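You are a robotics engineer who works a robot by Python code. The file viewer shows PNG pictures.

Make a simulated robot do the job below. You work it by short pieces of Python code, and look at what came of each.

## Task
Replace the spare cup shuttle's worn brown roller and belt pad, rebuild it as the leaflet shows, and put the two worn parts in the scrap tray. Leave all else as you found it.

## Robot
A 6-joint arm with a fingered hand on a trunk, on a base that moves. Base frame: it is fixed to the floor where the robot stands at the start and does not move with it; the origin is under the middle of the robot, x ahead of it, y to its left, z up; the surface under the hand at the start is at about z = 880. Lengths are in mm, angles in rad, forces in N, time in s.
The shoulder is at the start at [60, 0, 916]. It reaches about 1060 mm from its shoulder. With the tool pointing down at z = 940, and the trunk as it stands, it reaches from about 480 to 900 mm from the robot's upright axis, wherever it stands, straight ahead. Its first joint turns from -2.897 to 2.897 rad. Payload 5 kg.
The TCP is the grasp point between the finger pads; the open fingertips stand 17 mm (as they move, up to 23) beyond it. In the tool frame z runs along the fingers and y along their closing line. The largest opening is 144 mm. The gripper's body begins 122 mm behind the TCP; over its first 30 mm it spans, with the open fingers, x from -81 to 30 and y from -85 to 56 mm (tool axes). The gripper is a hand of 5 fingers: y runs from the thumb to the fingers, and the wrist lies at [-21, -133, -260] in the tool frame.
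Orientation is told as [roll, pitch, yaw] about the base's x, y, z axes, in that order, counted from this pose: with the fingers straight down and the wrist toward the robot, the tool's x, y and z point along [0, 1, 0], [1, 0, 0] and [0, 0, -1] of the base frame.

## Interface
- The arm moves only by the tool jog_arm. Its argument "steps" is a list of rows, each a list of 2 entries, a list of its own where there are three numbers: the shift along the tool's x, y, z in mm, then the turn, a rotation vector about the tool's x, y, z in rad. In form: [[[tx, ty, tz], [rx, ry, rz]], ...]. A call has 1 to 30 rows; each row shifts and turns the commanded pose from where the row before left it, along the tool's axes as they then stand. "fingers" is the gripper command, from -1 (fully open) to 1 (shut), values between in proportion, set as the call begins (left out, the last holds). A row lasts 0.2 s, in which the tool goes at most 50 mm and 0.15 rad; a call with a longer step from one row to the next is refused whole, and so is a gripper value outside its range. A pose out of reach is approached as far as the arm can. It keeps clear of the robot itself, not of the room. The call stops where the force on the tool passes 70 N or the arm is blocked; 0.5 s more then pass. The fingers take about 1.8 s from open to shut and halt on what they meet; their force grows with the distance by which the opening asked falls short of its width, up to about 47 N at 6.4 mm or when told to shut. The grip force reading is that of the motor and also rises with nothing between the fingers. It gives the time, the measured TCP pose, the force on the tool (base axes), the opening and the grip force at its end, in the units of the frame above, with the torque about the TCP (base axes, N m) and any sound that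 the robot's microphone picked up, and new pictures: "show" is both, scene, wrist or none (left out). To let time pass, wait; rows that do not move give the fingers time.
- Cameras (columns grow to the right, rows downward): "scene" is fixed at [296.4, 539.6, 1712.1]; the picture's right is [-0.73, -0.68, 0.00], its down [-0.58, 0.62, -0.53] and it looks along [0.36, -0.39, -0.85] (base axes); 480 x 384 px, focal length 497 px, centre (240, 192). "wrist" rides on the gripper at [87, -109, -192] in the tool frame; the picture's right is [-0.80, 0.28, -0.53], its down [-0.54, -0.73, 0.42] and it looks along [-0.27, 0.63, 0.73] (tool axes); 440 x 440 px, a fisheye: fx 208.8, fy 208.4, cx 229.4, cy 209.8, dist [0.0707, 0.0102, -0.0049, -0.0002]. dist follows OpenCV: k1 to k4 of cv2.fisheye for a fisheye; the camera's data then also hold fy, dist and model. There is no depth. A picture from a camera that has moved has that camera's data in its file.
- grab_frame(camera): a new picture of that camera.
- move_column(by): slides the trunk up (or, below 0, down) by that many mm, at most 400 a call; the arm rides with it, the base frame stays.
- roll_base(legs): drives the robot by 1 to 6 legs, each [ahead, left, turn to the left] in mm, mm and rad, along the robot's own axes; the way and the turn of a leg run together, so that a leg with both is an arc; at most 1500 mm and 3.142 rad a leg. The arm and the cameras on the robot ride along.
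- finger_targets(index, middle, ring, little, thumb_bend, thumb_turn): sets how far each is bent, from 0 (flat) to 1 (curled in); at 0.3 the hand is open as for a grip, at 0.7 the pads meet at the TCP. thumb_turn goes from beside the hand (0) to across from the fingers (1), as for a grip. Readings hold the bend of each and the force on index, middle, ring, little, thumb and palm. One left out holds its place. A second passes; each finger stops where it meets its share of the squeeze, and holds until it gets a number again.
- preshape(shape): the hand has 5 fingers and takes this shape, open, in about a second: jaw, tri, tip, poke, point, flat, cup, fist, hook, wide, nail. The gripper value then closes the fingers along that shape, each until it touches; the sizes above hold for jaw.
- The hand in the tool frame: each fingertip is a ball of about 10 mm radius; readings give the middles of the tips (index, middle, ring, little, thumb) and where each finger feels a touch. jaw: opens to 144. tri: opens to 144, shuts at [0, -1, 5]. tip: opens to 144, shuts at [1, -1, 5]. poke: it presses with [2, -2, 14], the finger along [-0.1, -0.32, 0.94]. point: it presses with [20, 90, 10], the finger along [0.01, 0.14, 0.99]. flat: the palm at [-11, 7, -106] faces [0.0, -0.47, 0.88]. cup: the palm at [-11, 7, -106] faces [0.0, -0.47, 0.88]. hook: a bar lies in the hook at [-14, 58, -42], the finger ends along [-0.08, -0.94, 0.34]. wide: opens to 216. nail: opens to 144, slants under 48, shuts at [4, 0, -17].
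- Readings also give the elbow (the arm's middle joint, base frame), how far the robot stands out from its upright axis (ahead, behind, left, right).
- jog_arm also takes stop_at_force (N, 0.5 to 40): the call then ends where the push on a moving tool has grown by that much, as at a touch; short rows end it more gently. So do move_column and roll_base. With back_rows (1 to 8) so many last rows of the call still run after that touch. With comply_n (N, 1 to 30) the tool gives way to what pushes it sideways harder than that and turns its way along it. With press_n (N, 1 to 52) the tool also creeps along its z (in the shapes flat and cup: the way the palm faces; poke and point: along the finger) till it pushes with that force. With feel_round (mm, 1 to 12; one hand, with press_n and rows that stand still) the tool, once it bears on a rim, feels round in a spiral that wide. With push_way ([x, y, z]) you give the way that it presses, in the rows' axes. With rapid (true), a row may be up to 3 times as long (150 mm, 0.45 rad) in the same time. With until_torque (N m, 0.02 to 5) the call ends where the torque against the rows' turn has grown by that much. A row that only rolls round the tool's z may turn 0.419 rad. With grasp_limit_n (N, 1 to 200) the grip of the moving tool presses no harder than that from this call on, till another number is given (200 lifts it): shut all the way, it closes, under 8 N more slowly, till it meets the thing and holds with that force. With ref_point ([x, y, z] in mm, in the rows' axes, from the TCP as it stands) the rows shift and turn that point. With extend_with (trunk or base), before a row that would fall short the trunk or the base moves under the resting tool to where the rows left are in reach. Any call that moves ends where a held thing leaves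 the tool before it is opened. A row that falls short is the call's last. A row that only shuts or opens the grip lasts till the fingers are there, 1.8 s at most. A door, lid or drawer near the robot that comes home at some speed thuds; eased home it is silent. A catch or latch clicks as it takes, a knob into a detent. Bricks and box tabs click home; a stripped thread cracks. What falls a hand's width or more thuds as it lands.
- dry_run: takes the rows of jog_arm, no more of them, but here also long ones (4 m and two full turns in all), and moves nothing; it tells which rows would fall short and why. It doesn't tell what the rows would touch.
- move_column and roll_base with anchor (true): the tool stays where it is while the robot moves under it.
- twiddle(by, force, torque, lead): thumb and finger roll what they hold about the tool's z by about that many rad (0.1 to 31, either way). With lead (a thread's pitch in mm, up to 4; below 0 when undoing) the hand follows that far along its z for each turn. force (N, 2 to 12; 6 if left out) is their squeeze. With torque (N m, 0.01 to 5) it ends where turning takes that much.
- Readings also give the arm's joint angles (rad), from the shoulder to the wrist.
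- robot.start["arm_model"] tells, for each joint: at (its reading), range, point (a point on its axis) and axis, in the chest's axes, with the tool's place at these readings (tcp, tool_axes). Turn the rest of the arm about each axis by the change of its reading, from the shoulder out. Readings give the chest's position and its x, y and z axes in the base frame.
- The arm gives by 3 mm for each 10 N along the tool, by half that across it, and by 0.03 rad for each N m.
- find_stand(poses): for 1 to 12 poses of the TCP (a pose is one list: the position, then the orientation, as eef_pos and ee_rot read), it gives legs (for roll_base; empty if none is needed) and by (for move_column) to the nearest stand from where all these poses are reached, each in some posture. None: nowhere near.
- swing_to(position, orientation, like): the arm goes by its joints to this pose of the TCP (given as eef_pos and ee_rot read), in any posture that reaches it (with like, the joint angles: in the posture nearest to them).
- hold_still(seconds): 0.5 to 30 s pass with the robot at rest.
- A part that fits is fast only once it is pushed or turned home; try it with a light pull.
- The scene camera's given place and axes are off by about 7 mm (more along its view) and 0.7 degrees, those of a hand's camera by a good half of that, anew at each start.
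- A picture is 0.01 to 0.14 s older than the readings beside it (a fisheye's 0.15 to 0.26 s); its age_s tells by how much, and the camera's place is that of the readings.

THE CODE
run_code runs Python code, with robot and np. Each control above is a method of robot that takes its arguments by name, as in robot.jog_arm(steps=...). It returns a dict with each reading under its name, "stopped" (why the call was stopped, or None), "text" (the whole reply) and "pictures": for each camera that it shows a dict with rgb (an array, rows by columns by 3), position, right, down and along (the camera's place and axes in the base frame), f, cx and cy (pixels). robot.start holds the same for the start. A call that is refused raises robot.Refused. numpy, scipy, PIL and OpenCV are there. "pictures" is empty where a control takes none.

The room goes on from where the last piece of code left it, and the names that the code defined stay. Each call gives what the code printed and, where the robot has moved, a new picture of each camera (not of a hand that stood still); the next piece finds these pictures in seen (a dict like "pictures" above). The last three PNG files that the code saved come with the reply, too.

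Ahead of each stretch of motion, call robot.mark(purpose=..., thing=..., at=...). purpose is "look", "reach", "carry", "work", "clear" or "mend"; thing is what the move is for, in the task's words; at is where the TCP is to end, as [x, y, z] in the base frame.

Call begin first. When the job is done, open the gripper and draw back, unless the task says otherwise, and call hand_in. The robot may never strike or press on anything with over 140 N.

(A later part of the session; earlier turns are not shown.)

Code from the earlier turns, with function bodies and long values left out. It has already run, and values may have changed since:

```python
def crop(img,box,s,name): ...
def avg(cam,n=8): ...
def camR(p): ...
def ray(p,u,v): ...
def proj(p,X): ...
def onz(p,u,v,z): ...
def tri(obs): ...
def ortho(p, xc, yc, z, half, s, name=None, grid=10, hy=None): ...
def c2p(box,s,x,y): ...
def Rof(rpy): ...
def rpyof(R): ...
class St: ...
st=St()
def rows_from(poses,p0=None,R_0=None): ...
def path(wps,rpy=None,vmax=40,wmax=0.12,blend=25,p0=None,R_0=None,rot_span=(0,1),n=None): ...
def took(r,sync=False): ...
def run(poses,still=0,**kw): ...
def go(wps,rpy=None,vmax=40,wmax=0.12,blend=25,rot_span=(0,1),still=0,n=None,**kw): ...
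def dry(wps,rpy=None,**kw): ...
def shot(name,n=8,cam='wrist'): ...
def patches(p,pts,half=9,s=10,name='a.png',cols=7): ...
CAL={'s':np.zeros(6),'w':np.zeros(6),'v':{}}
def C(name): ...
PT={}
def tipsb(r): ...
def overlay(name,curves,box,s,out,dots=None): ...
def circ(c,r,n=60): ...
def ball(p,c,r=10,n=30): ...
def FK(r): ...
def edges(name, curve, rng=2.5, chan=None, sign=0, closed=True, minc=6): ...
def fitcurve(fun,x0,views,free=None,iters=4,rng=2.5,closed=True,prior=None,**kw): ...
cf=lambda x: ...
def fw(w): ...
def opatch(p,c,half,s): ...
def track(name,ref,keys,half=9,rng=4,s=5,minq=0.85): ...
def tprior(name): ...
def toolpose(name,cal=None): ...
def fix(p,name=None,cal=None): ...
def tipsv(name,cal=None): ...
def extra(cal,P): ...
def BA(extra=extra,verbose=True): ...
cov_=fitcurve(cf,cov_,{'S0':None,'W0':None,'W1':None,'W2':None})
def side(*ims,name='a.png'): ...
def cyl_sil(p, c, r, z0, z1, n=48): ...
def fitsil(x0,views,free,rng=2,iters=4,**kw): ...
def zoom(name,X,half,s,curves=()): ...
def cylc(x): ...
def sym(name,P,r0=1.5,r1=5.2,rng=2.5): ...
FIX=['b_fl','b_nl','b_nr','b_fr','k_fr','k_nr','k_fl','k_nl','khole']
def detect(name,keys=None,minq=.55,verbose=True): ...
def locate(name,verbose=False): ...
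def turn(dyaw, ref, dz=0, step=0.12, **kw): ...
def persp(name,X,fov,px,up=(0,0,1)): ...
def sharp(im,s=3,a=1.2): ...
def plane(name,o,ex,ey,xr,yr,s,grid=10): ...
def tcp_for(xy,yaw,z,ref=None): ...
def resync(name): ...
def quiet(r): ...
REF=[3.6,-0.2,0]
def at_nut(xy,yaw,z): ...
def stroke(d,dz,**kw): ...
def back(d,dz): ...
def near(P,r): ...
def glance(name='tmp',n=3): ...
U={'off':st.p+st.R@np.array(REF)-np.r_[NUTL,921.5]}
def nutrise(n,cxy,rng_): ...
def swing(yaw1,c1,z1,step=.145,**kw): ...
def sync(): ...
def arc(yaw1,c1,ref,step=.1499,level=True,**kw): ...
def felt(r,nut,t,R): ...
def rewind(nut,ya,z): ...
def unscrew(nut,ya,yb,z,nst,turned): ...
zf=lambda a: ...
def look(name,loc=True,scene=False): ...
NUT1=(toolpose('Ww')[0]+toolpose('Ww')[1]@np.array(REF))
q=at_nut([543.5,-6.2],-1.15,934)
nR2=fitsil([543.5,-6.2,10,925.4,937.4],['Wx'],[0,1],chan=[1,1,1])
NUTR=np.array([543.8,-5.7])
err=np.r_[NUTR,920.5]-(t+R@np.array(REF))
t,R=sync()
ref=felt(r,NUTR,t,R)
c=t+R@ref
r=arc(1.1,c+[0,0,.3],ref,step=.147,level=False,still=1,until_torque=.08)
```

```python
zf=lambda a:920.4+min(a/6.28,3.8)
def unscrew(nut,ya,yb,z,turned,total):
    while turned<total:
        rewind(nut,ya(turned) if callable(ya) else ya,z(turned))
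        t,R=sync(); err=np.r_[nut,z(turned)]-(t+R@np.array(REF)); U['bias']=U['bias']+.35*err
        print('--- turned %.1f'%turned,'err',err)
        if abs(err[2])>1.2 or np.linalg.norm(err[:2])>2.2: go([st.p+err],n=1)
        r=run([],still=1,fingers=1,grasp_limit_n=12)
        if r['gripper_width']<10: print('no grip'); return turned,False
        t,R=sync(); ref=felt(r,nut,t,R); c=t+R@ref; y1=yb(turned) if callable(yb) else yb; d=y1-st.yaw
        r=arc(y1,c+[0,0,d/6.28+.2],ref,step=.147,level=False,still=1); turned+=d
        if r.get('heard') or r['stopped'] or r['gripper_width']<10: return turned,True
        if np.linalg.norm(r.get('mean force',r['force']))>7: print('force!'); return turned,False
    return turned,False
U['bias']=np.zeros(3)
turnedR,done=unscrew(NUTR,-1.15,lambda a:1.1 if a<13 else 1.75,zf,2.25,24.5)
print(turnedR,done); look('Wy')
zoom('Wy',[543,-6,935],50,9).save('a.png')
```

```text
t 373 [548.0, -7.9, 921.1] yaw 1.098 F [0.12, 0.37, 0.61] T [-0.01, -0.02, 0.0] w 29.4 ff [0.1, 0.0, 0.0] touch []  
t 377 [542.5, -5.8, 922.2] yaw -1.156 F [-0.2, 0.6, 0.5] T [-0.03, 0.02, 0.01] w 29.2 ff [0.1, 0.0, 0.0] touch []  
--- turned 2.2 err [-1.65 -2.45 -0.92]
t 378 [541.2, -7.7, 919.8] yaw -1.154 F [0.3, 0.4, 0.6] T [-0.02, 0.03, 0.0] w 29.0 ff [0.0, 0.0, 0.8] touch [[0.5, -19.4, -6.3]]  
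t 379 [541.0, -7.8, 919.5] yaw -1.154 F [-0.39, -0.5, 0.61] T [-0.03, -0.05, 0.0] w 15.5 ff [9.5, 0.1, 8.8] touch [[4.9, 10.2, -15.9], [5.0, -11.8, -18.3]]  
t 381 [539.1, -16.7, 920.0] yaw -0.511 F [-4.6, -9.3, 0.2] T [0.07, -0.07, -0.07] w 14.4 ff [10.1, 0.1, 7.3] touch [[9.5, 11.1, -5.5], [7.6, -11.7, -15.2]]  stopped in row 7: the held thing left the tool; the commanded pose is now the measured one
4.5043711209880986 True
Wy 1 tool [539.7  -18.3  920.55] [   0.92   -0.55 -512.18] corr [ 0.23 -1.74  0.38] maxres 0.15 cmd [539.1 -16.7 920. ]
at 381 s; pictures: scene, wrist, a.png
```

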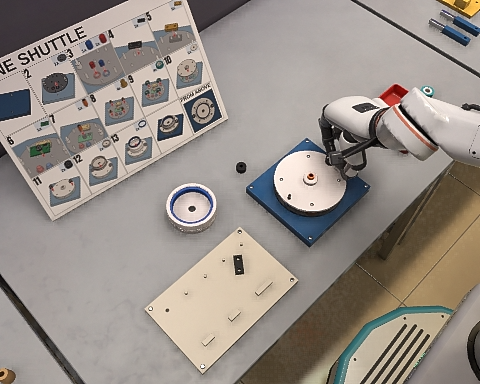

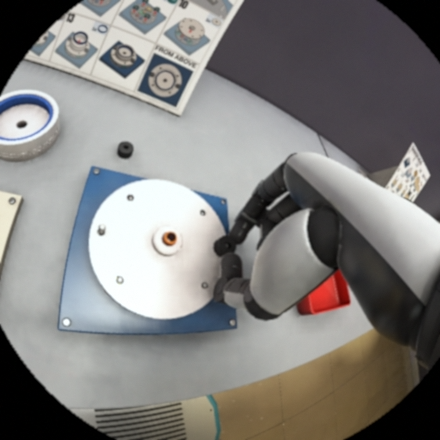

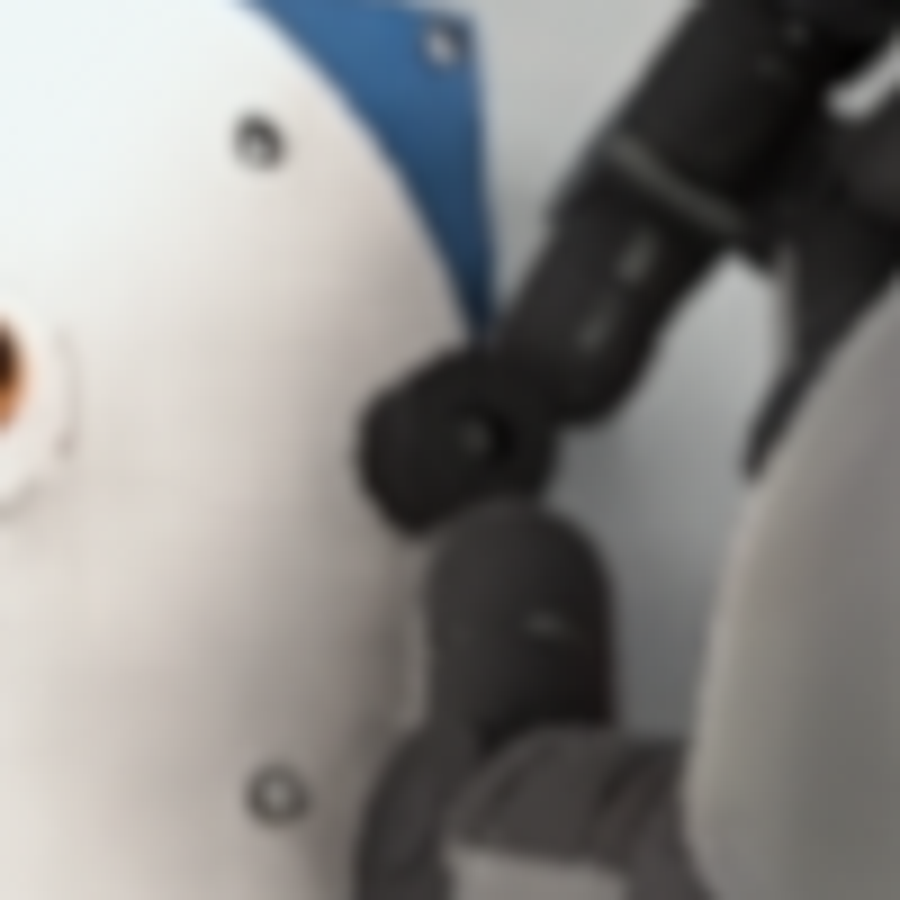

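```python
print(st.r['text'])
for l in st.log[-4:]: print(l['eef_pos'],l['ee_rot'],l['joint angles'],l['chest position'],l['fingertips'][0],l['fingertips'][4])
t,R=toolpose('tmp'); print(t,rpyof(R),CAL['v']['tmp'],felt(st.log[-2],NUTR,t,R))
detect('tmp'); detect('Wy',minq=.3)
fitcurve(cf,cov_,{'Wy':None},free=[0,1],rng=2.5); S_=shot('Sy',cam='scene'); fitcurve(cf,cov_,{'Sy':None},free=[0,1,2],rng=2.5)
overlay('Wy',[cf(cov_)]+[PT[k] for k in FIX]+[PT['h_fl'],PT['h_nl'],PT['h_nr'],PT['nutL']],(40,140,280,350),5,'a.png')
```

```text
time_s: 380.9
eef_pos: [539.1, -16.7, 920.0]
ee_rot: [0.0, -0.001, -0.511]
force: [-4.6, -9.3, 0.2]
ft_torque: [0.07, -0.07, -0.07]
gripper_width: 14.4
grip_force: 12.3
shape: nail
bend: [0.73, 1.0, 1.0, 1.0, 0.51, 1.0]
finger forces: [10.1, 0.1, 0.0, 0.1, 7.3, 0.0]
fingertips: [[4.3, 15.7, -16.2], [-11.8, -3.6, -83.3], [-36.5, -6.0, -93.4], [-52.8, -7.0, -99.8], [1.9, -18.3, -19.3]]
touch: [[9.5, 11.1, -5.5], -, -, -, [7.6, -11.7, -15.2]]
joint angles: [-0.084, -0.248, 0.0, 2.129, -0.742, 0.895, 0.641]
elbow: [13.1, -5.2, 1270.2]
joints allow a turn about the tool's z of: [3.491, -2.443]
trunk travel left (down, up): [-325.0, 265.0]
robot x, y, heading: [-0.4, 2.9, -0.001]
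stands out: [613.0, 319.0, 319.0, 319.0]
chest position: [0.4, -0.4, 917.2]
chest axes: [[1.0, 0.0001, -0.0001], [-0.0001, 1.0, 0.0002], [0.0001, -0.0002, 1.0]]
stopped in row 7: the held thing left the tool; the commanded pose is now the measured one
[542.5, -5.8, 922.2] [0.006, -0.001, -1.156] [-0.257, -0.061, 0.0, 1.948, -1.1, 1.445, 1.23] [0.9, 0.5, 916.6] [3.2, 24.9, -15.9] [3.6, -25.0, -17.7]
[541.2, -7.7, 919.8] [0.006, 0.001, -1.154] [-0.251, -0.066, 0.0, 1.955, -1.098, 1.44, 1.229] [0.8, 0.5, 916.6] [3.2, 24.9, -15.9] [3.6, -25.0, -17.7]
[541.0, -7.8, 919.5] [0.006, 0.001, -1.154] [-0.251, -0.066, 0.0, 1.957, -1.098, 1.44, 1.23] [0.8, 0.4, 916.6] [3.5, 16.8, -15.6] [3.2, -19.1, -17.9]
[539.1, -16.7, 920.0] [0.0, -0.001, -0.511] [-0.084, -0.248, 0.0, 2.129, -0.742, 0.895, 0.641] [0.4, -0.4, 917.2] [4.3, 15.7, -16.2] [1.9, -18.3, -19.3]
[540.09  -7.91 918.23] [ 0.01 -0.   -1.15] [ 0.06 -0.74 -1.01 -0.   -0.   -0.  ] [ 4.2  -0.56  0.  ]
b_fl [ 0.3 -0.2] 0.95; b_nl [-0.6  0.2] 0.93; b_fr [0.2 0.6] 0.80; 
b_nr [-0.   0.2] 0.90; 
fit [550.12  52.57 925.43  69.42] n [104] mad 0.21
fit [547.38  52.81 923.34  69.42] n [115] mad 0.10
at 381 s; pictures: a.png
```

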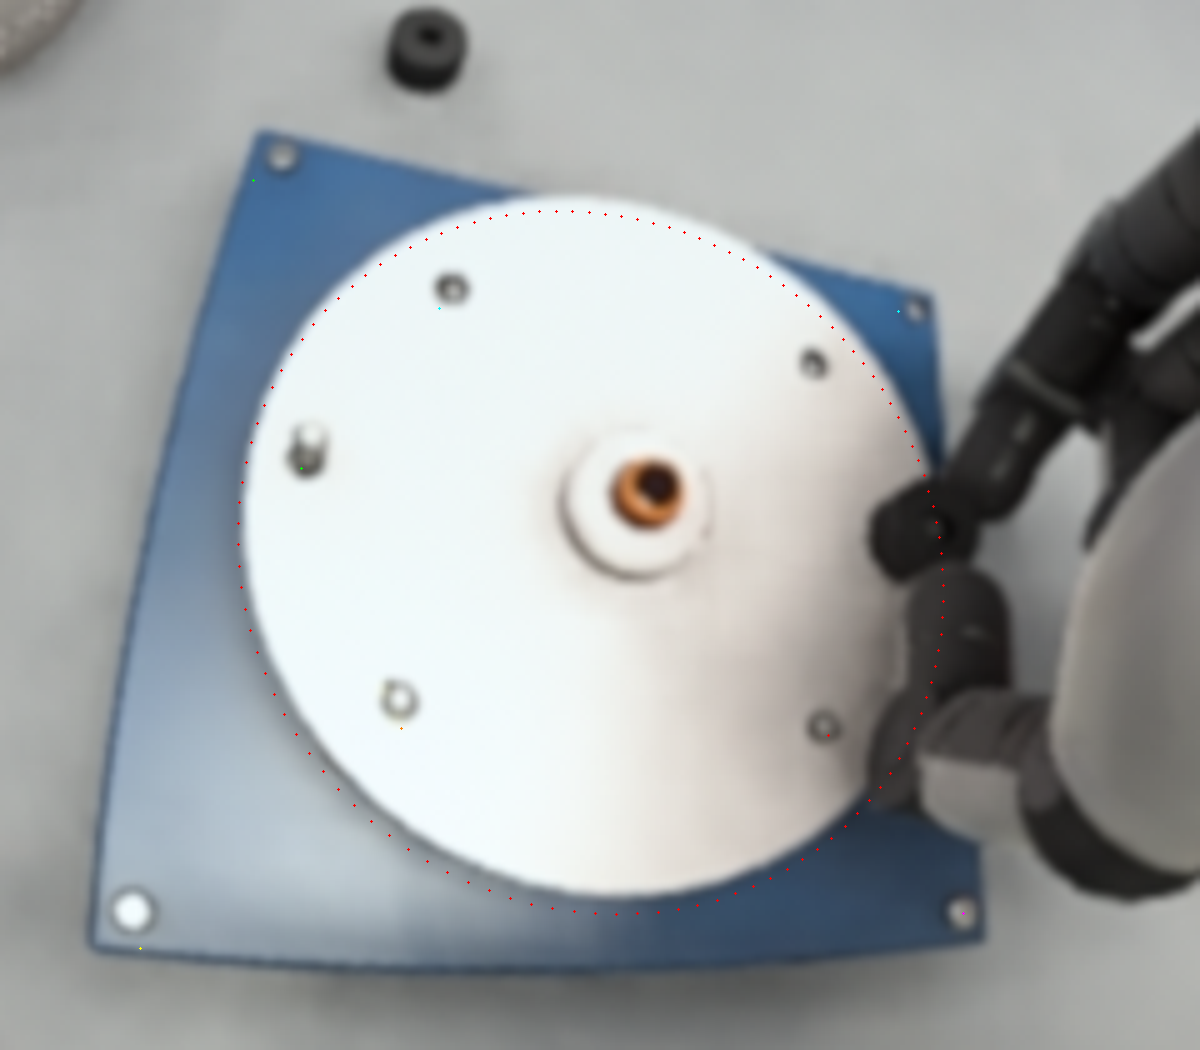

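```python
robot.mark(purpose='mend',thing='right thumb nut',at=[542,-9,921])
run([],still=1,fingers=fw(30))
t,R=sync(); print(t,rpyof(R),CAL['v']['tmp'])
go([at_nut(NUTR,st.yaw,921)],[0,0,st.yaw],n=3,still=1)
look('Wz'); t,R=toolpose('Wz'); print(t+R@np.array(REF))
x=fitsil([*NUTR,10,925.9,937.9],['Wz'],[0,1],chan=[1,1,1]); fitcurve(cf,cov_,{'Wz':None},free=[0,1],rng=2.5)
overlay('Wz',[cf(cov_)]+[PT[k] for k in FIX]+[PT['h_fl'],PT['h_nl'],PT['h_nr'],PT['nutL']]+cylc(x),(40,140,280,350),5,'a.png')
```

```text
t 384 [540.2, -17.6, 919.1] yaw -0.512 F [-0.6, -0.57, 0.41] T [-0.01, 0.04, 0.01] w 30.5 ff [0.0, 0.0, 0.7] touch [[1.4, -23.8, -7.3]]  
[539.53 -17.55 918.58] [-0.    0.   -0.51] [ 0.3  -0.51  0.11  0.   -0.   -0.  ]
t 385 [542.6, -5.0, 922.8] yaw -0.514 F [0.6, 0.1, 0.3] T [-0.01, -0.03, -0.06] w 30.1 ff [0.0, 0.0, 0.0] touch []  
Wz 5 tool [542.73  -6.55 922.43] [  -2.12    2.1  -514.25] corr [ 0.37 -1.13 -0.11] maxres 0.69 cmd [542.21  -8.94 921.  ]
[544.32  -3.32 922.43]
sil [544.71  -5.88  10.   925.9  937.9 ] [48] mad 0.10
fit [547.15  54.44 925.43  69.42] n [107] mad 0.10
at 385 s; pictures: scene, wrist, a.png
```

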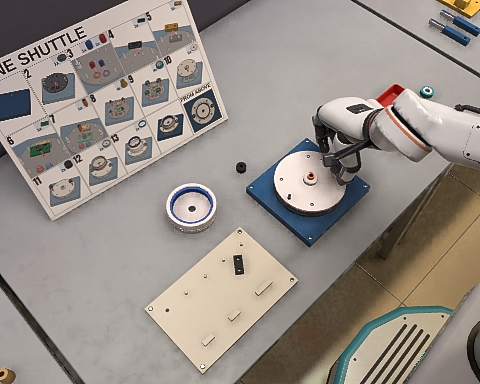

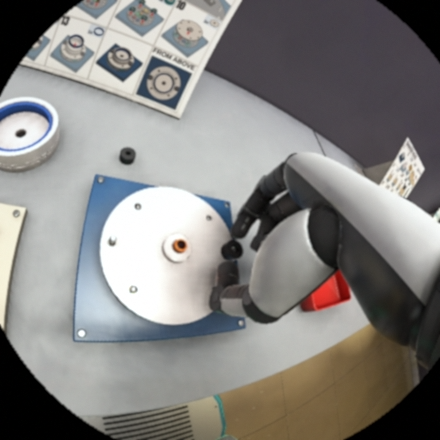

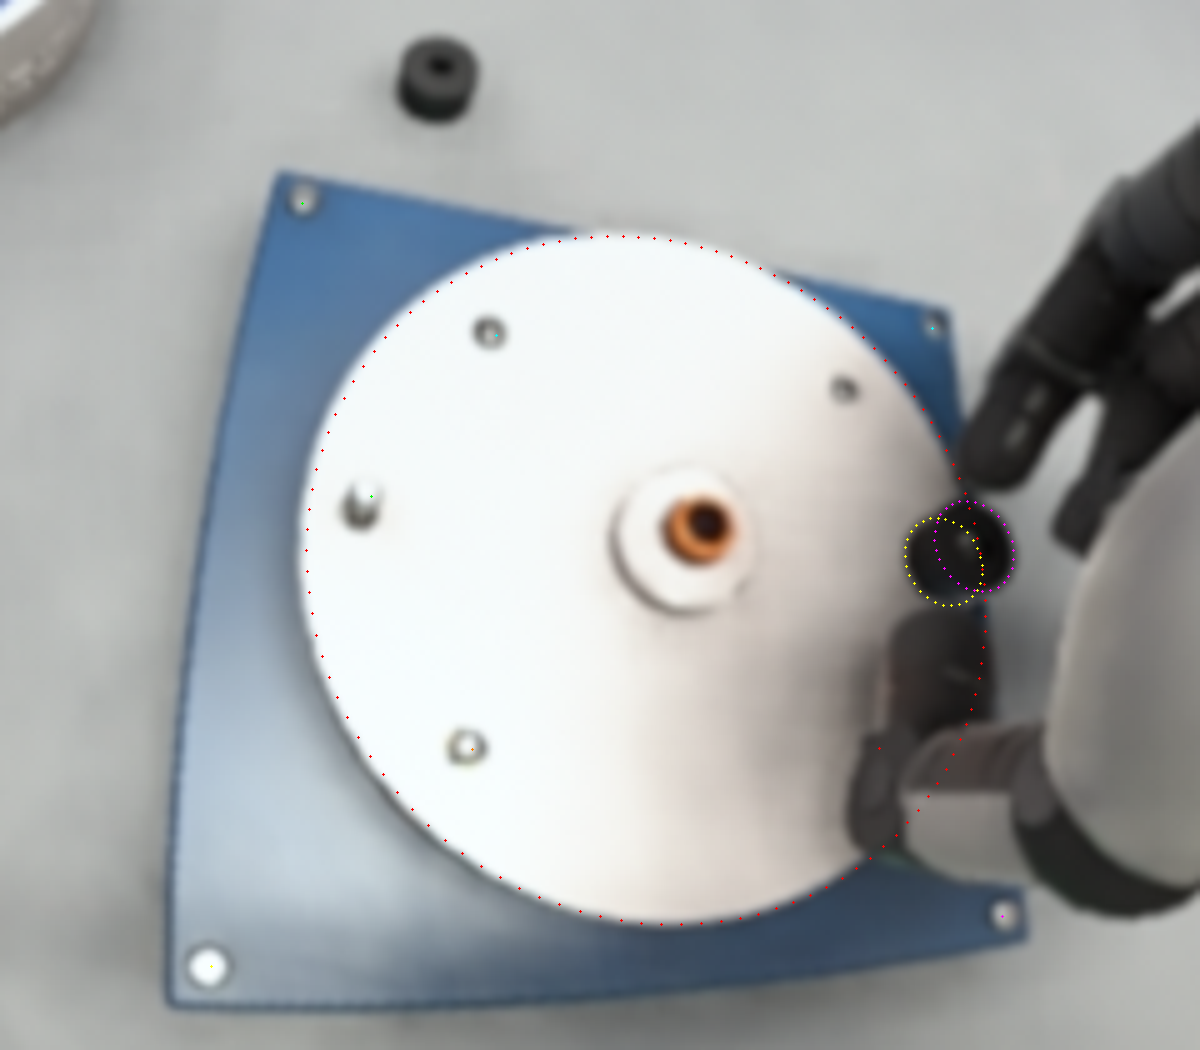

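```python
NUTR=np.array([544.3,-5.6]); robot.mark(purpose='work',thing='right thumb nut',at=[548,-6,924])
def unscrew(nut,ya,yb,z,turned,total,first=True,sign=1):
    while turned<total:
        if first: rewind(nut,ya(turned) if callable(ya) else ya,z(turned))
        t,R=sync(); err=np.r_[nut,z(turned)]-(t+R@np.array(REF))
        if first: U['bias']=U['bias']+.35*err
        first=True
        print('--- turned %.1f'%turned,'err',err)
        if abs(err[2])>1.2 or np.linalg.norm(err[:2])>2.0: go([st.p+.8*err],n=1)
        r=run([],still=1,fingers=1,grasp_limit_n=12)
        if r['gripper_width']<10: print('no grip'); return turned,False
        t,R=sync(); ref=felt(r,nut,t,R); c=t+R@ref; y1=yb(turned) if callable(yb) else yb; d=y1-st.yaw; y0=st.yaw
        r=arc(y1,c+[0,0,d/6.28+.2],ref,step=max(.1,abs(d)/27),level=False,still=1); turned+=r['ee_rot'][2]-y0
        if r.get('heard') or r['stopped'] or r['gripper_width']<10: return turned,True
        if np.linalg.norm(r.get('mean force',r['force']))>7: print('force!'); return turned,False
    return turned,False
def rewind(nut,ya,z):
    run([],still=1,fingers=fw(29)); sync()
    arc(ya,np.r_[nut,z]+U['bias'],REF,step=.147,still=1)
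zf=lambda a:920.6+min(a/6.28,3.6)
turnedR,done=unscrew(NUTR,-1.15,lambda a:1.1 if a<13 else 1.75,zf,2.9,24.5,first=False)
print(turnedR,done); look('Wy')
zoom('Wy',[543,-6,935],50,9).save('a.png')
```

```text
--- turned 2.9 err [-0.03 -2.3  -1.35]
t 385 [543.2, -8.4, 920.4] yaw -0.512 F [-0.6, 0.1, 0.5] T [0.0, -0.01, 0.0] w 30.2 ff [0.2, 0.1, 0.1] touch []  
t 386 [543.7, -7.1, 920.8] yaw -0.512 F [0.1, -0.48, 0.5] T [0.03, 0.01, 0.01] w 17.5 ff [5.9, 0.1, 4.6] touch [[3.3, 10.0, -16.4], [2.9, -11.1, -18.4]]  
t 390 [547.9, -5.5, 920.8] yaw 1.103 F [-3.5, 0.0, 1.1] T [0.04, -0.09, -0.01] w 14.1 ff [9.3, 0.0, 11.3] touch [[3.6, 8.8, -16.1], [5.4, -12.0, -17.9]]  
t 392 [548.5, -5.8, 920.5] yaw 1.101 F [-0.86, -0.11, 1.07] T [0.04, -0.03, 0.02] w 34.2 ff [1.9, 0.0, 0.0] touch [[7.1, 22.1, -5.2]]  
t 396 [540.8, -8.4, 919.8] yaw -1.155 F [0.3, -0.1, -1.1] T [0.0, -0.01, -0.02] w 28.6 ff [0.0, 0.0, 0.0] touch []  
--- turned 4.5 err [0.07 0.86 0.86]
t 397 [539.3, -9.0, 920.8] yaw -1.149 F [-0.09, -0.98, 0.04] T [0.01, 0.0, -0.02] w 15.0 ff [8.4, 0.0, 7.3] touch [[3.7, 8.6, -15.8], [5.1, -12.2, -18.7]]  
t 400 [539.3, -16.9, 920.5] yaw -0.5 F [-2.9, -9.0, 0.7] T [0.01, -0.13, -0.1] w 13.4 ff [12.0, 0.1, 7.4] touch [[8.9, 11.6, -5.2], [7.9, -11.9, -16.2]]  stopped in row 9: the held thing left the tool; the commanded pose is now the measured one
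5.166545230935084 True
Wy 4 tool [540.92 -16.43 920.07] [  -8.85   -8.36 -500.69] corr [ 1.22  0.39 -0.56] maxres 0.26 cmd [539.3 -16.9 920.5]
at 400 s; pictures: scene, wrist, a.png
```

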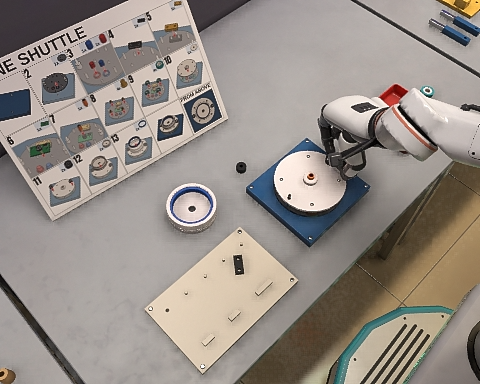

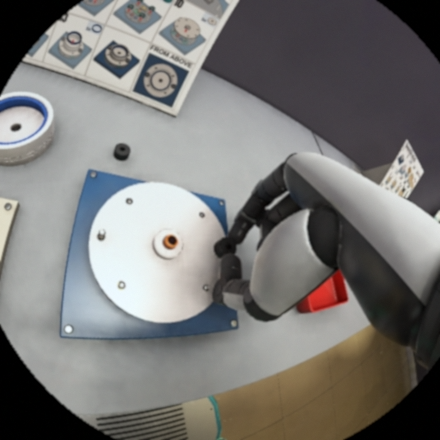

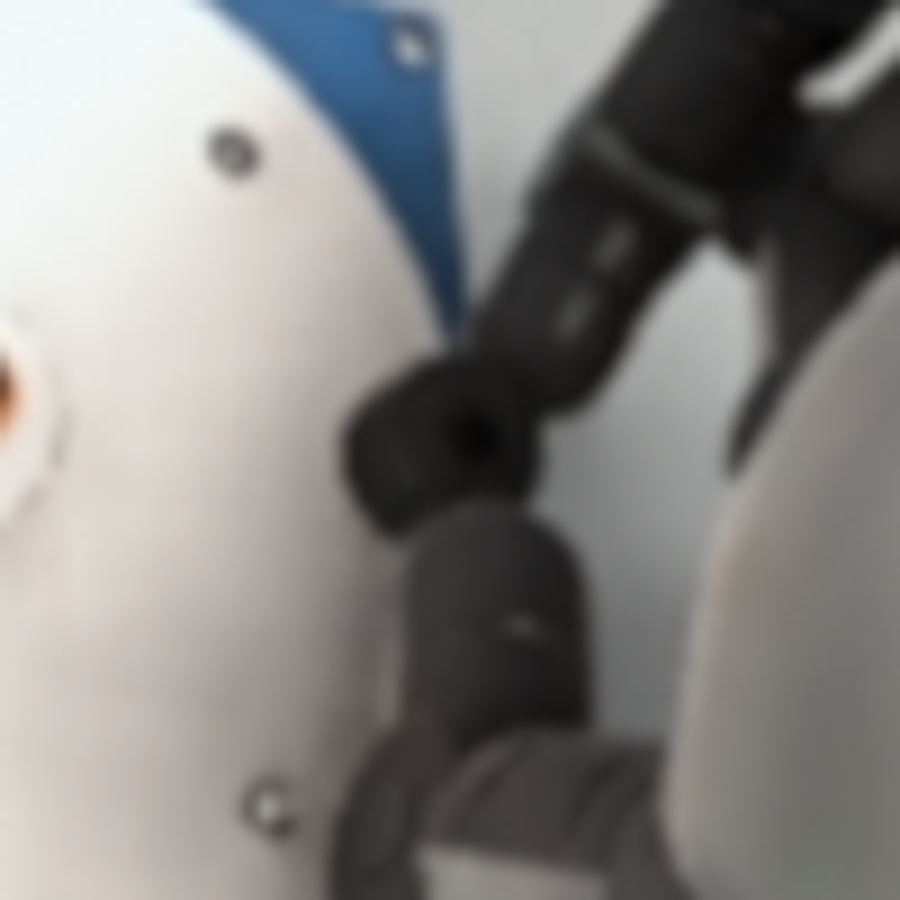

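```python
robot.mark(purpose='mend',thing='right thumb nut',at=[542,-9,922])
run([],still=1,fingers=fw(30))
t,R=sync(); print(t,rpyof(R),CAL['v']['tmp'])
go([at_nut(NUTR+[0,-1.2],st.yaw,921.2)],[0,0,st.yaw],n=3,still=1)
robot.mark(purpose='work',thing='right thumb nut',at=[548,-6,924])
zf=lambda a:922.3+min(max(0,a/6.28-1),2.4)
turnedR,done=unscrew(NUTR,-1.15,1.1,zf,5.2,10,first=False)
print(turnedR,done); look('Wy')
zoom('Wy',[543,-6,935],50,9).save('a.png')
```

```text
t 402 [540.4, -16.3, 920.0] yaw -0.499 F [-1.44, -1.91, 0.22] T [0.01, -0.02, 0.01] w 30.6 ff [0.0, 0.1, 0.0] touch []  
[541.31 -15.92 919.51] [-0.01 -0.01 -0.5 ] [ 0.91  0.17 -0.29 -0.   -0.   -0.  ]
t 403 [543.0, -9.7, 922.9] yaw -0.491 F [0.6, 0.0, 0.1] T [0.02, 0.0, -0.01] w 30.8 ff [0.0, 0.1, 0.1] touch []  
--- turned 5.2 err [0.19 1.02 0.01]
t 405 [542.3, -11.0, 923.2] yaw -0.491 F [0.3, -0.68, 0.01] T [0.02, 0.02, 0.01] w 15.5 ff [10.4, 0.0, 8.2] touch [[3.2, 8.8, -16.0], [4.3, -11.1, -16.8]]  
t 408 [548.8, -5.8, 922.4] yaw 1.105 F [1.0, -2.3, 1.4] T [0.03, 0.01, -0.01] w 15.4 ff [9.5, 0.1, 11.5] touch [[5.0, 9.5, -15.8], [3.9, -11.8, -17.3]]  
t 410 [547.8, -4.8, 922.8] yaw 1.103 F [0.33, -0.92, 0.93] T [-0.01, -0.01, -0.02] w 29.3 ff [0.0, 0.0, 0.0] touch []  
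t 414 [541.6, -9.6, 922.5] yaw -1.15 F [-0.4, 0.4, -0.9] T [0.0, -0.01, 0.02] w 29.4 ff [0.0, 0.0, 0.0] touch []  
--- turned 6.8 err [-0.8   1.05 -0.05]
t 416 [541.5, -8.7, 922.4] yaw -1.148 F [-0.13, -0.17, -0.01] T [0.0, -0.02, -0.01] w 14.8 ff [9.0, 0.0, 9.2] touch [[3.8, 9.3, -16.9], [4.6, -12.4, -17.8]]  
t 421 [548.9, -6.5, 923.9] yaw 1.099 F [-1.7, 1.9, -0.2] T [-0.02, 0.02, 0.0] w 13.7 ff [10.9, 0.0, 9.6] touch [[4.0, 8.5, -16.0], [3.7, -11.5, -17.1]]  
t 422 [548.2, -6.4, 921.9] yaw 1.097 F [-0.11, 0.7, 0.27] T [0.01, -0.02, 0.01] w 30.7 ff [0.1, 0.0, 0.1] touch []  
t 426 [540.0, -6.2, 924.1] yaw -1.143 F [-0.5, -0.5, 0.6] T [0.0, 0.04, -0.02] w 30.0 ff [0.0, 0.1, 0.1] touch []  
--- turned 9.0 err [-0.35 -0.4  -0.46]
t 428 [539.8, -6.5, 924.0] yaw -1.143 F [0.25, -0.66, 0.04] T [0.06, 0.02, 0.0] w 14.9 ff [10.2, 0.0, 8.8] touch [[3.0, 9.6, -16.0], [4.9, -11.3, -17.1]]  
t 433 [548.9, -6.9, 924.6] yaw 1.095 F [-0.6, 0.2, 0.6] T [-0.02, 0.0, -0.05] w 14.8 ff [10.1, 0.1, 10.5] touch [[4.3, 9.1, -16.1], [4.1, -11.7, -15.6]]  
11.282855239541252 False
Wy 2 tool [547.98  -6.48 924.37] [   1.11   -4.12 1094.13] corr [-0.19  0.35 -0.39] maxres 1.66 cmd [547.58  -7.14 923.32]
at 433 s; pictures: scene, wrist, a.png
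```

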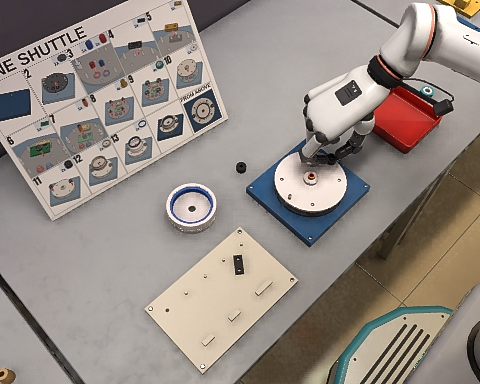

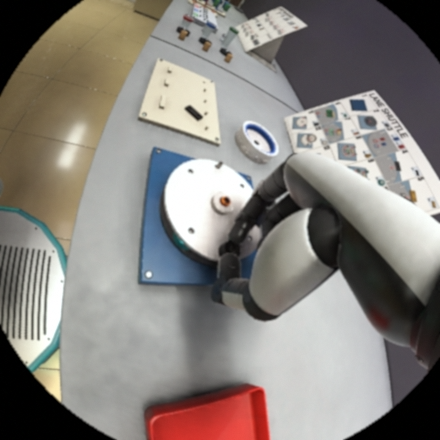

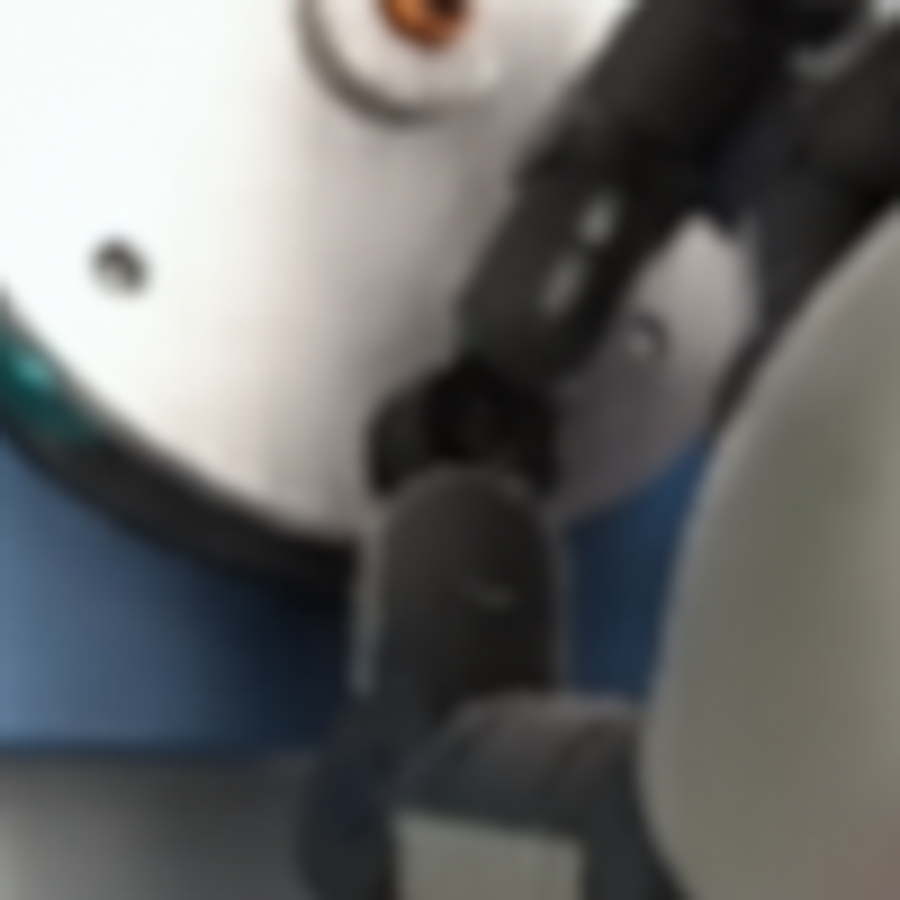

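```python
zf=lambda a:922.3+min(max(0,a/6.28-1),1.9)
turnedR,done=unscrew(NUTR,-1.15,1.75,zf,turnedR,25)
print(turnedR,done); look('Wy')
if not done:
    sync(); go([st.p+[0,0,5]],n=3,stop_at_force=2.5)
    look('Wz')
    side(zoom('Wy',[543,-6,935],35,9),zoom('Wz',[543,-6,937],35,9))
```

```text
t 434 [548.4, -8.3, 924.3] yaw 1.094 F [-0.58, 0.02, 0.61] T [-0.04, 0.0, 0.01] w 29.7 ff [0.0, 0.0, 0.0] touch []  
t 438 [538.6, -8.5, 923.2] yaw -1.145 F [0.0, -0.8, -0.5] T [0.03, -0.01, 0.0] w 29.1 ff [0.0, 0.0, 0.0] touch []  
--- turned 11.3 err [ 0.58 -0.32  0.07]
t 440 [538.4, -8.8, 922.8] yaw -1.145 F [0.02, -0.73, 0.01] T [0.01, 0.01, 0.02] w 17.0 ff [8.7, 0.0, 7.8] touch [[2.6, 10.6, -16.2], [4.9, -10.4, -18.1]]  
t 446 [547.8, -5.1, 923.2] yaw 1.751 F [-0.8, 1.6, 0.9] T [-0.03, -0.04, -0.02] w 15.6 ff [11.0, 0.0, 9.4] touch [[4.3, 11.4, -16.2], [4.3, -9.5, -17.3]]  
t 448 [546.5, -4.5, 924.8] yaw 1.751 F [0.07, 0.39, 0.29] T [0.01, 0.0, -0.01] w 30.0 ff [0.1, 0.1, 0.1] touch []  
t 453 [540.2, -7.4, 925.7] yaw -1.152 F [-0.6, 0.1, -0.1] T [-0.03, 0.02, 0.01] w 29.9 ff [0.1, 0.1, 0.0] touch []  
--- turned 14.2 err [ 0.03 -0.82 -0.62]
t 454 [540.2, -7.9, 925.3] yaw -1.152 F [0.07, -0.67, 0.17] T [0.05, 0.02, -0.01] w 18.3 ff [6.4, 0.1, 4.8] touch [[5.3, 10.2, -17.3], [3.1, -11.1, -16.8]]  
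t 460 [547.3, -3.9, 925.4] yaw 1.752 F [-1.0, -0.6, 3.2] T [-0.04, -0.02, -0.03] w 15.7 ff [10.3, 0.0, 10.1] touch [[4.2, 8.7, -15.2], [5.0, -11.3, -15.9]]  
t 462 [546.4, -3.7, 923.8] yaw 1.748 F [-0.38, 0.15, 1.23] T [-0.01, -0.03, 0.01] w 29.8 ff [0.0, 0.0, 0.1] touch []  
t 467 [540.5, -7.9, 923.6] yaw -1.149 F [-0.1, 0.5, -0.2] T [0.03, -0.04, -0.02] w 30.1 ff [0.0, 0.1, 0.0] touch []  
--- turned 17.1 err [ 0.6  -0.15  0.23]
t 468 [540.5, -8.3, 923.2] yaw -1.148 F [0.15, -0.46, 0.26] T [0.01, 0.0, -0.03] w 17.1 ff [6.3, 0.0, 5.1] touch [[4.9, 9.4, -16.0], [2.9, -10.9, -18.8]]  
t 474 [546.7, -4.5, 926.4] yaw 1.753 F [0.2, 0.2, 0.7] T [-0.02, 0.04, 0.0] w 14.7 ff [10.4, 0.1, 10.3] touch [[5.4, 8.9, -15.8], [1.4, -11.0, -16.3]]  
t 475 [546.4, -4.1, 924.7] yaw 1.749 F [0.35, 0.08, 0.68] T [0.03, -0.01, 0.03] w 29.4 ff [0.1, 0.0, 0.0] touch []  
t 480 [540.6, -7.2, 925.4] yaw -1.149 F [0.1, 0.4, -0.5] T [0.0, -0.04, 0.0] w 29.7 ff [0.1, 0.0, 0.1] touch []  
--- turned 20.0 err [-0.17 -1.75 -1.04]
t 481 [539.3, -8.4, 924.9] yaw -1.147 F [0.54, -1.02, 0.05] T [0.02, 0.01, -0.02] w 15.8 ff [10.9, 0.1, 8.8] touch [[3.9, 9.4, -16.2], [4.2, -11.6, -16.9]]  
t 487 [548.6, -5.4, 925.2] yaw 1.751 F [-1.4, 0.7, 1.7] T [-0.03, -0.01, -0.04] w 15.0 ff [10.6, 0.0, 9.2] touch [[4.2, 9.9, -15.2], [4.1, -11.4, -16.5]]  
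t 489 [548.0, -6.0, 923.2] yaw 1.751 F [-0.38, 0.46, 0.63] T [0.02, -0.01, 0.02] w 28.8 ff [0.0, 0.1, 0.1] touch []  
t 494 [540.6, -8.5, 925.4] yaw -1.15 F [0.1, -0.6, -0.1] T [0.0, 0.01, -0.01] w 28.6 ff [0.1, 0.1, 0.1] touch []  
--- turned 22.9 err [-1.03  0.34 -0.55]
t 495 [540.5, -8.7, 925.2] yaw -1.146 F [0.34, -0.63, 0.02] T [-0.04, 0.02, 0.02] w 15.5 ff [8.7, 0.0, 8.0] touch [[4.6, 8.8, -16.7], [1.9, -11.9, -17.9]]  
t 501 [547.7, -3.5, 924.7] yaw 1.751 F [-1.7, 1.3, 1.5] T [0.01, 0.01, -0.02] w 14.5 ff [10.7, 0.0, 9.8] touch [[3.8, 9.2, -15.5], [3.8, -11.3, -18.1]]  
25.780420184069403 False
Wy 1 tool [546.96  -1.96 924.72] [ -14.6    -7.83 1749.76] corr [-0.35  1.63  0.31] maxres 0.17 cmd [547.35  -4.09 923.36]
t 502 [547.8, -3.8, 925.1] yaw 1.745 F [-0.8, 2.2, 0.0] T [0.01, 0.01, -0.03] w 14.1 ff [11.0, 0.0, 9.1] touch [[4.1, 8.7, -15.3], [4.4, -10.7, -18.2]]  stopped in row 3: the force on the tool changed by as much as was asked; the commanded pose now lies on the row's line, as far along as the tool got
Wz 3 tool [547.57  -4.2  923.85] [  -8.48   -6.85 1745.03] corr [ 0.23 -0.8  -0.41] maxres 0.93 cmd [547.8  -3.8 925.1]
at 502 s; pictures: scene, wrist, a.png
```

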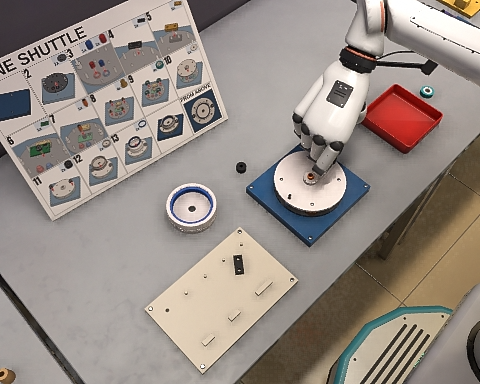

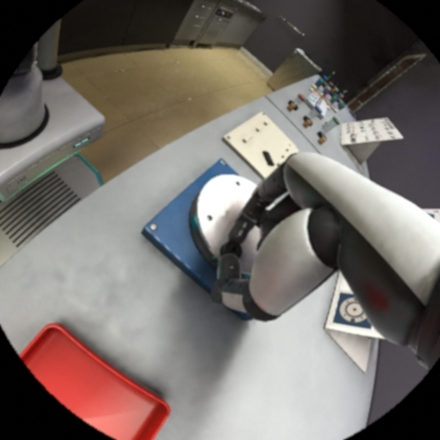

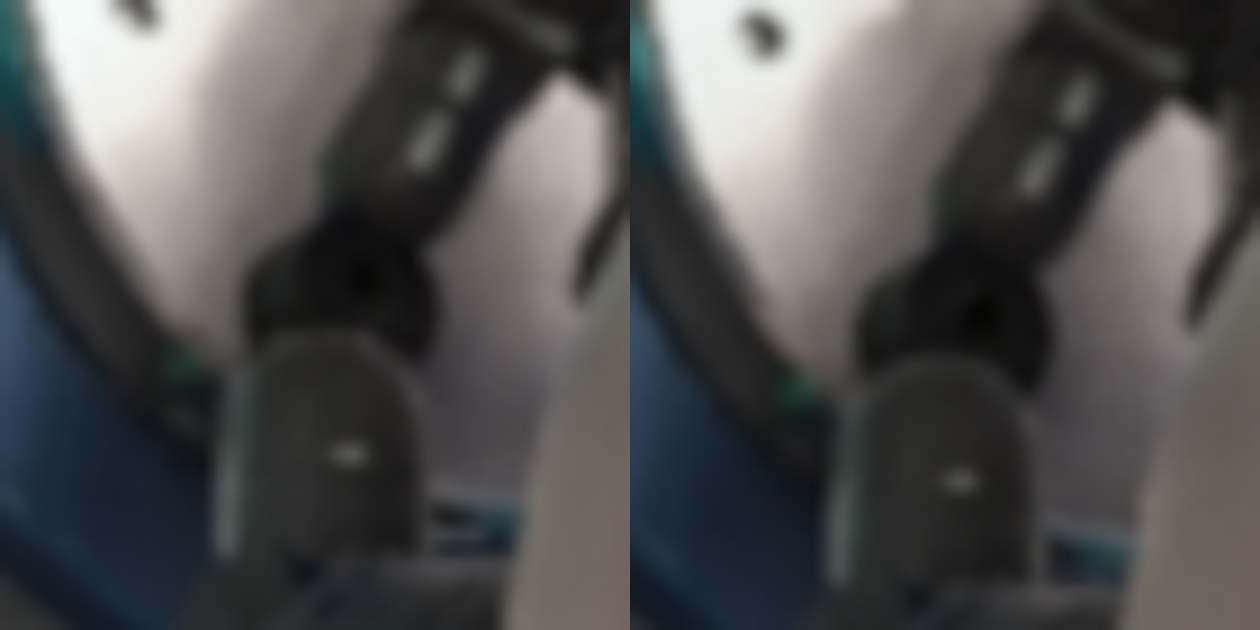

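```python
z0=st.r['eef_pos'][2]
go([st.p+[0,0,9]],n=5,stop_at_force=2.8)
look('Wz')
side(zoom('Wy',[543,-6,935],35,9),zoom('Wz',[543,-6,937],35,9))
```

```text
t 503 [548.8, -4.8, 924.6] yaw 1.745 F [-2.7, 2.2, -0.6] T [-0.01, -0.03, 0.0] w 14.1 ff [10.7, 0.2, 8.5] touch [[3.4, 8.6, -16.2], [4.3, -10.5, -16.3]]  stopped in row 3: the force on the tool changed by as much as was asked; the commanded pose now lies on the row's line, as far along as the tool got
Wz 3 tool [547.59  -4.32 924.26] [  -8.56   -7.13 1746.28] corr [-0.54 -0.36  0.1 ] maxres 0.35 cmd [548.8  -4.8 924.6]
at 503 s; pictures: scene, wrist, a.png
```

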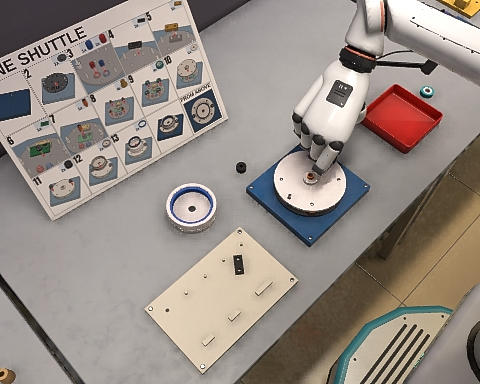

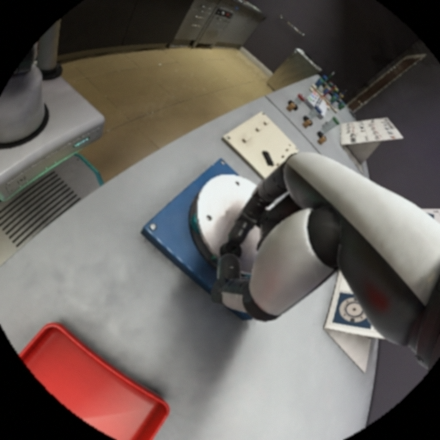

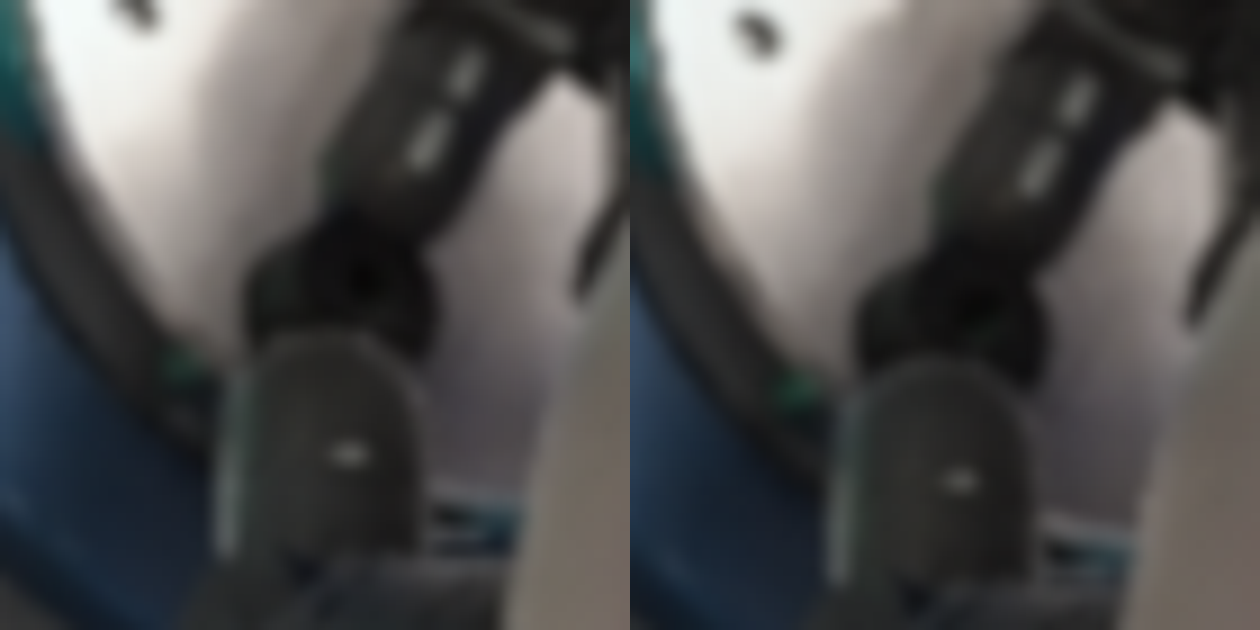

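```python
zf=lambda a:924.0
turnedR,done=unscrew(NUTR,-1.15,1.75,zf,turnedR,28)
run([],still=2)
F=np.array(st.r['mean force']); sync()
go([st.p+[F[0]*.4,F[1]*.4,1.5],st.p+[F[0]*.4,F[1]*.4,11]],n=6,blend=1,stop_at_force=3.0+max(0,F[2]))
look('Wz')
side(zoom('Wy',[543,-6,935],35,9),zoom('Wz',[543,-6,937],35,9))
```

```text
t 505 [548.4, -4.6, 924.7] yaw 1.745 F [-0.13, 0.01, -0.2] T [0.02, 0.0, 0.0] w 29.4 ff [0.0, 0.0, 0.0] touch []  
t 509 [539.5, -8.9, 924.1] yaw -1.142 F [0.8, 0.6, 0.2] T [0.03, -0.02, -0.02] w 29.4 ff [0.0, 0.0, 0.0] touch []  
--- turned 25.8 err [0.44 1.8  0.47]
t 511 [539.3, -10.1, 924.0] yaw -1.14 F [-0.38, -0.82, 0.04] T [-0.01, -0.01, 0.0] w 15.0 ff [10.3, 0.1, 9.2] touch [[6.6, 9.4, -16.3], [5.1, -11.9, -18.7]]  
t 517 [549.0, -2.4, 925.3] yaw 1.75 F [2.7, 0.1, 0.0] T [-0.04, 0.03, -0.02] w 14.3 ff [10.0, 0.1, 9.9] touch [[5.4, 7.5, -16.5], [5.2, -12.3, -18.0]]  
t 517 [548.9, -2.4, 925.3] yaw 1.747 F [1.99, 0.71, 0.15] T [0.01, 0.02, -0.04] w 14.4 ff [10.2, 0.0, 9.8] touch [[5.0, 7.9, -15.6], [5.0, -11.6, -17.3]]  
t 519 [548.9, -3.4, 933.5] yaw 1.747 F [0.8, 0.1, 0.0] T [0.0, -0.03, 0.0] w 14.3 ff [9.3, 0.0, 9.0] touch [[6.2, 8.2, -16.1], [6.3, -11.5, -17.4]]  
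Wz 3 tool [548.99  -3.74 932.64] [  -0.35    2.64 1745.94] corr [-0.3  -0.62 -0.63] maxres 0.59 cmd [548.86  -3.5  935.41]
at 519 s; pictures: scene, wrist, a.png
```

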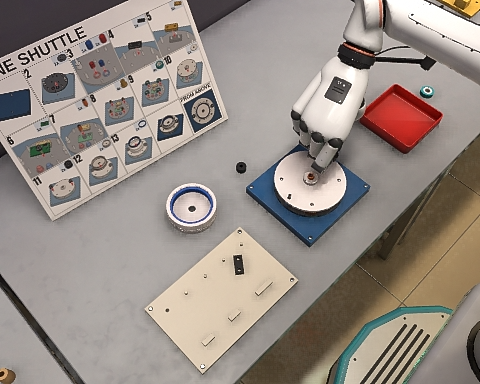

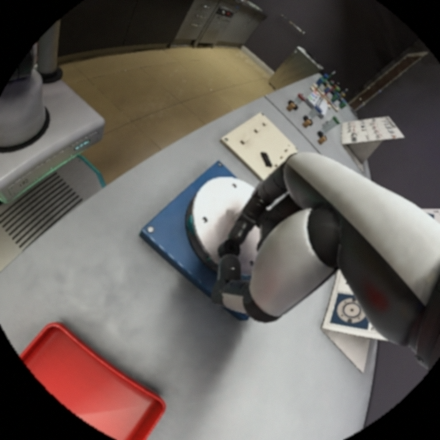

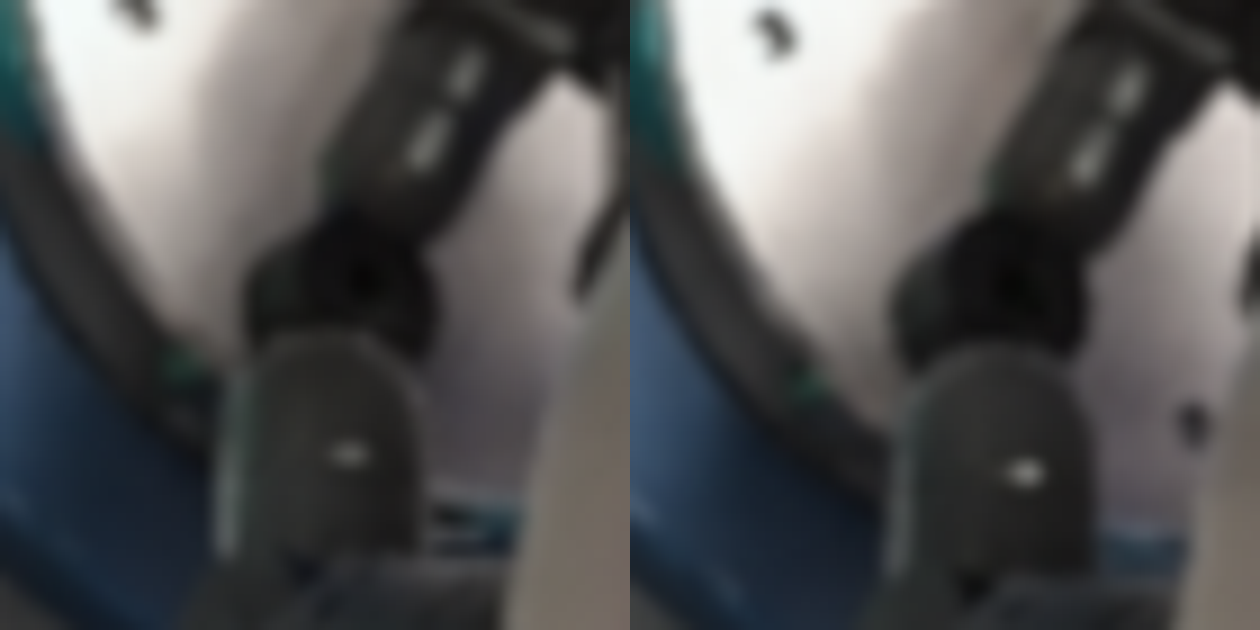

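```python
robot.mark(purpose='carry',thing='right thumb nut',at=[702,18,875])
sync(); q=at_nut([700,20],0.8,881)
go([[st.p[0],st.p[1],957],[q[0],q[1],957],q],[0,0,0.8],vmax=35,blend=25,rot_span=(.1,.8))
go([q+[0,0,-10]],n=5,stop_at_force=2.5)
robot.mark(purpose='clear',thing='right thumb nut',at=[702,18,900])
run([],still=1,fingers=fw(31))
look('X1'); NUT2=(toolpose('X1')[0]+toolpose('X1')[1]@np.array([5.5,-1.5,0])); print(NUT2)
robot.mark(purpose='reach',thing='cover',at=[547,53.5,928])
sync()
go([[st.p[0],st.p[1],970],[547,53.5,970]],[0,0,-0.05],vmax=35,blend=30,rot_span=(.15,1),fingers=fw(36))
took(robot.preshape(shape='tri'))
run([],still=2,fingers=-1)
look('X2',scene=True)
c=fitcurve(cf,cov_,{'X2':None,'SX2':None},free=[0,1],rng=2.5); T=tipsv('X2'); print(T[[0,1,4]],st.r['fingertips'])
overlay('X2',[cf(c),circ([c[0],c[1],921.4],69.4,80)],(100,150,300,360),5.5,'a.png')
```

```text
t 522 [701.2, 20.4, 882.0] yaw 0.798 F [0.1, -0.2, 0.3] T [0.01, 0.01, -0.01] w 14.3 ff [9.3, 0.0, 8.9] touch [[5.6, 8.0, -16.7], [5.2, -11.6, -18.5]]  
t 523 [701.1, 18.5, 873.6] yaw 0.798 F [0.3, -0.6, 2.3] T [0.02, 0.02, -0.02] w 14.5 ff [12.4, 0.1, 10.1] touch [[6.0, 7.5, -15.1], [5.7, -13.5, -18.2]]  
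t 524 [700.9, 18.8, 874.0] yaw 0.799 F [-0.58, -0.71, 2.92] T [0.14, -0.04, 0.01] w 35.7 ff [4.8, 0.1, 0.0] touch [[8.4, 22.5, -6.1]]  
X1 4 tool [701.24  20.51 873.45] [  5.09   0.41 799.27] corr [-0.32  1.55 -0.77] maxres 0.65 cmd [702.72  17.64 871.  ]
[696.25  23.27 873.48]
t 528 [548.0, 52.8, 966.5] yaw -0.047 F [-0.2, -0.4, -0.1] T [-0.02, 0.02, -0.01] w 37.6 ff [0.0, 0.1, 0.0] touch []  
t 528 [548.0, 52.9, 966.6] yaw -0.047 F [-0.4, -0.9, 0.6] T [0.02, 0.0, 0.01] w 135.9 ff [0.1, 0.0, 0.0] touch []  
t 529 [548.0, 52.8, 966.7] yaw -0.047 F [0.13, -0.1, -0.05] T [-0.05, 0.01, 0.01] w 143.0 ff [0.0, 0.0, 0.0] touch []  
X2 5 tool [547.17  52.57 966.93] [ -1.01  -2.28 -46.07] corr [-0.3   0.02  0.25] maxres 0.14 cmd [547.   53.5 970. ]
fit [546.45  54.06 925.43  69.42] n [78, 106] mad 0.20
[[626.84  60.6  961.2 ]
 [628.69  35.59 960.63]
 [464.45  56.18 964.34]] [[11.7, 79.2, 5.9], [-13.2, 82.2, 6.5], [-34.8, -10.0, -77.7], [-51.9, -11.9, -88.1], [-0.2, -82.8, 2.4]]
at 529 s; pictures: scene, wrist, a.png
```

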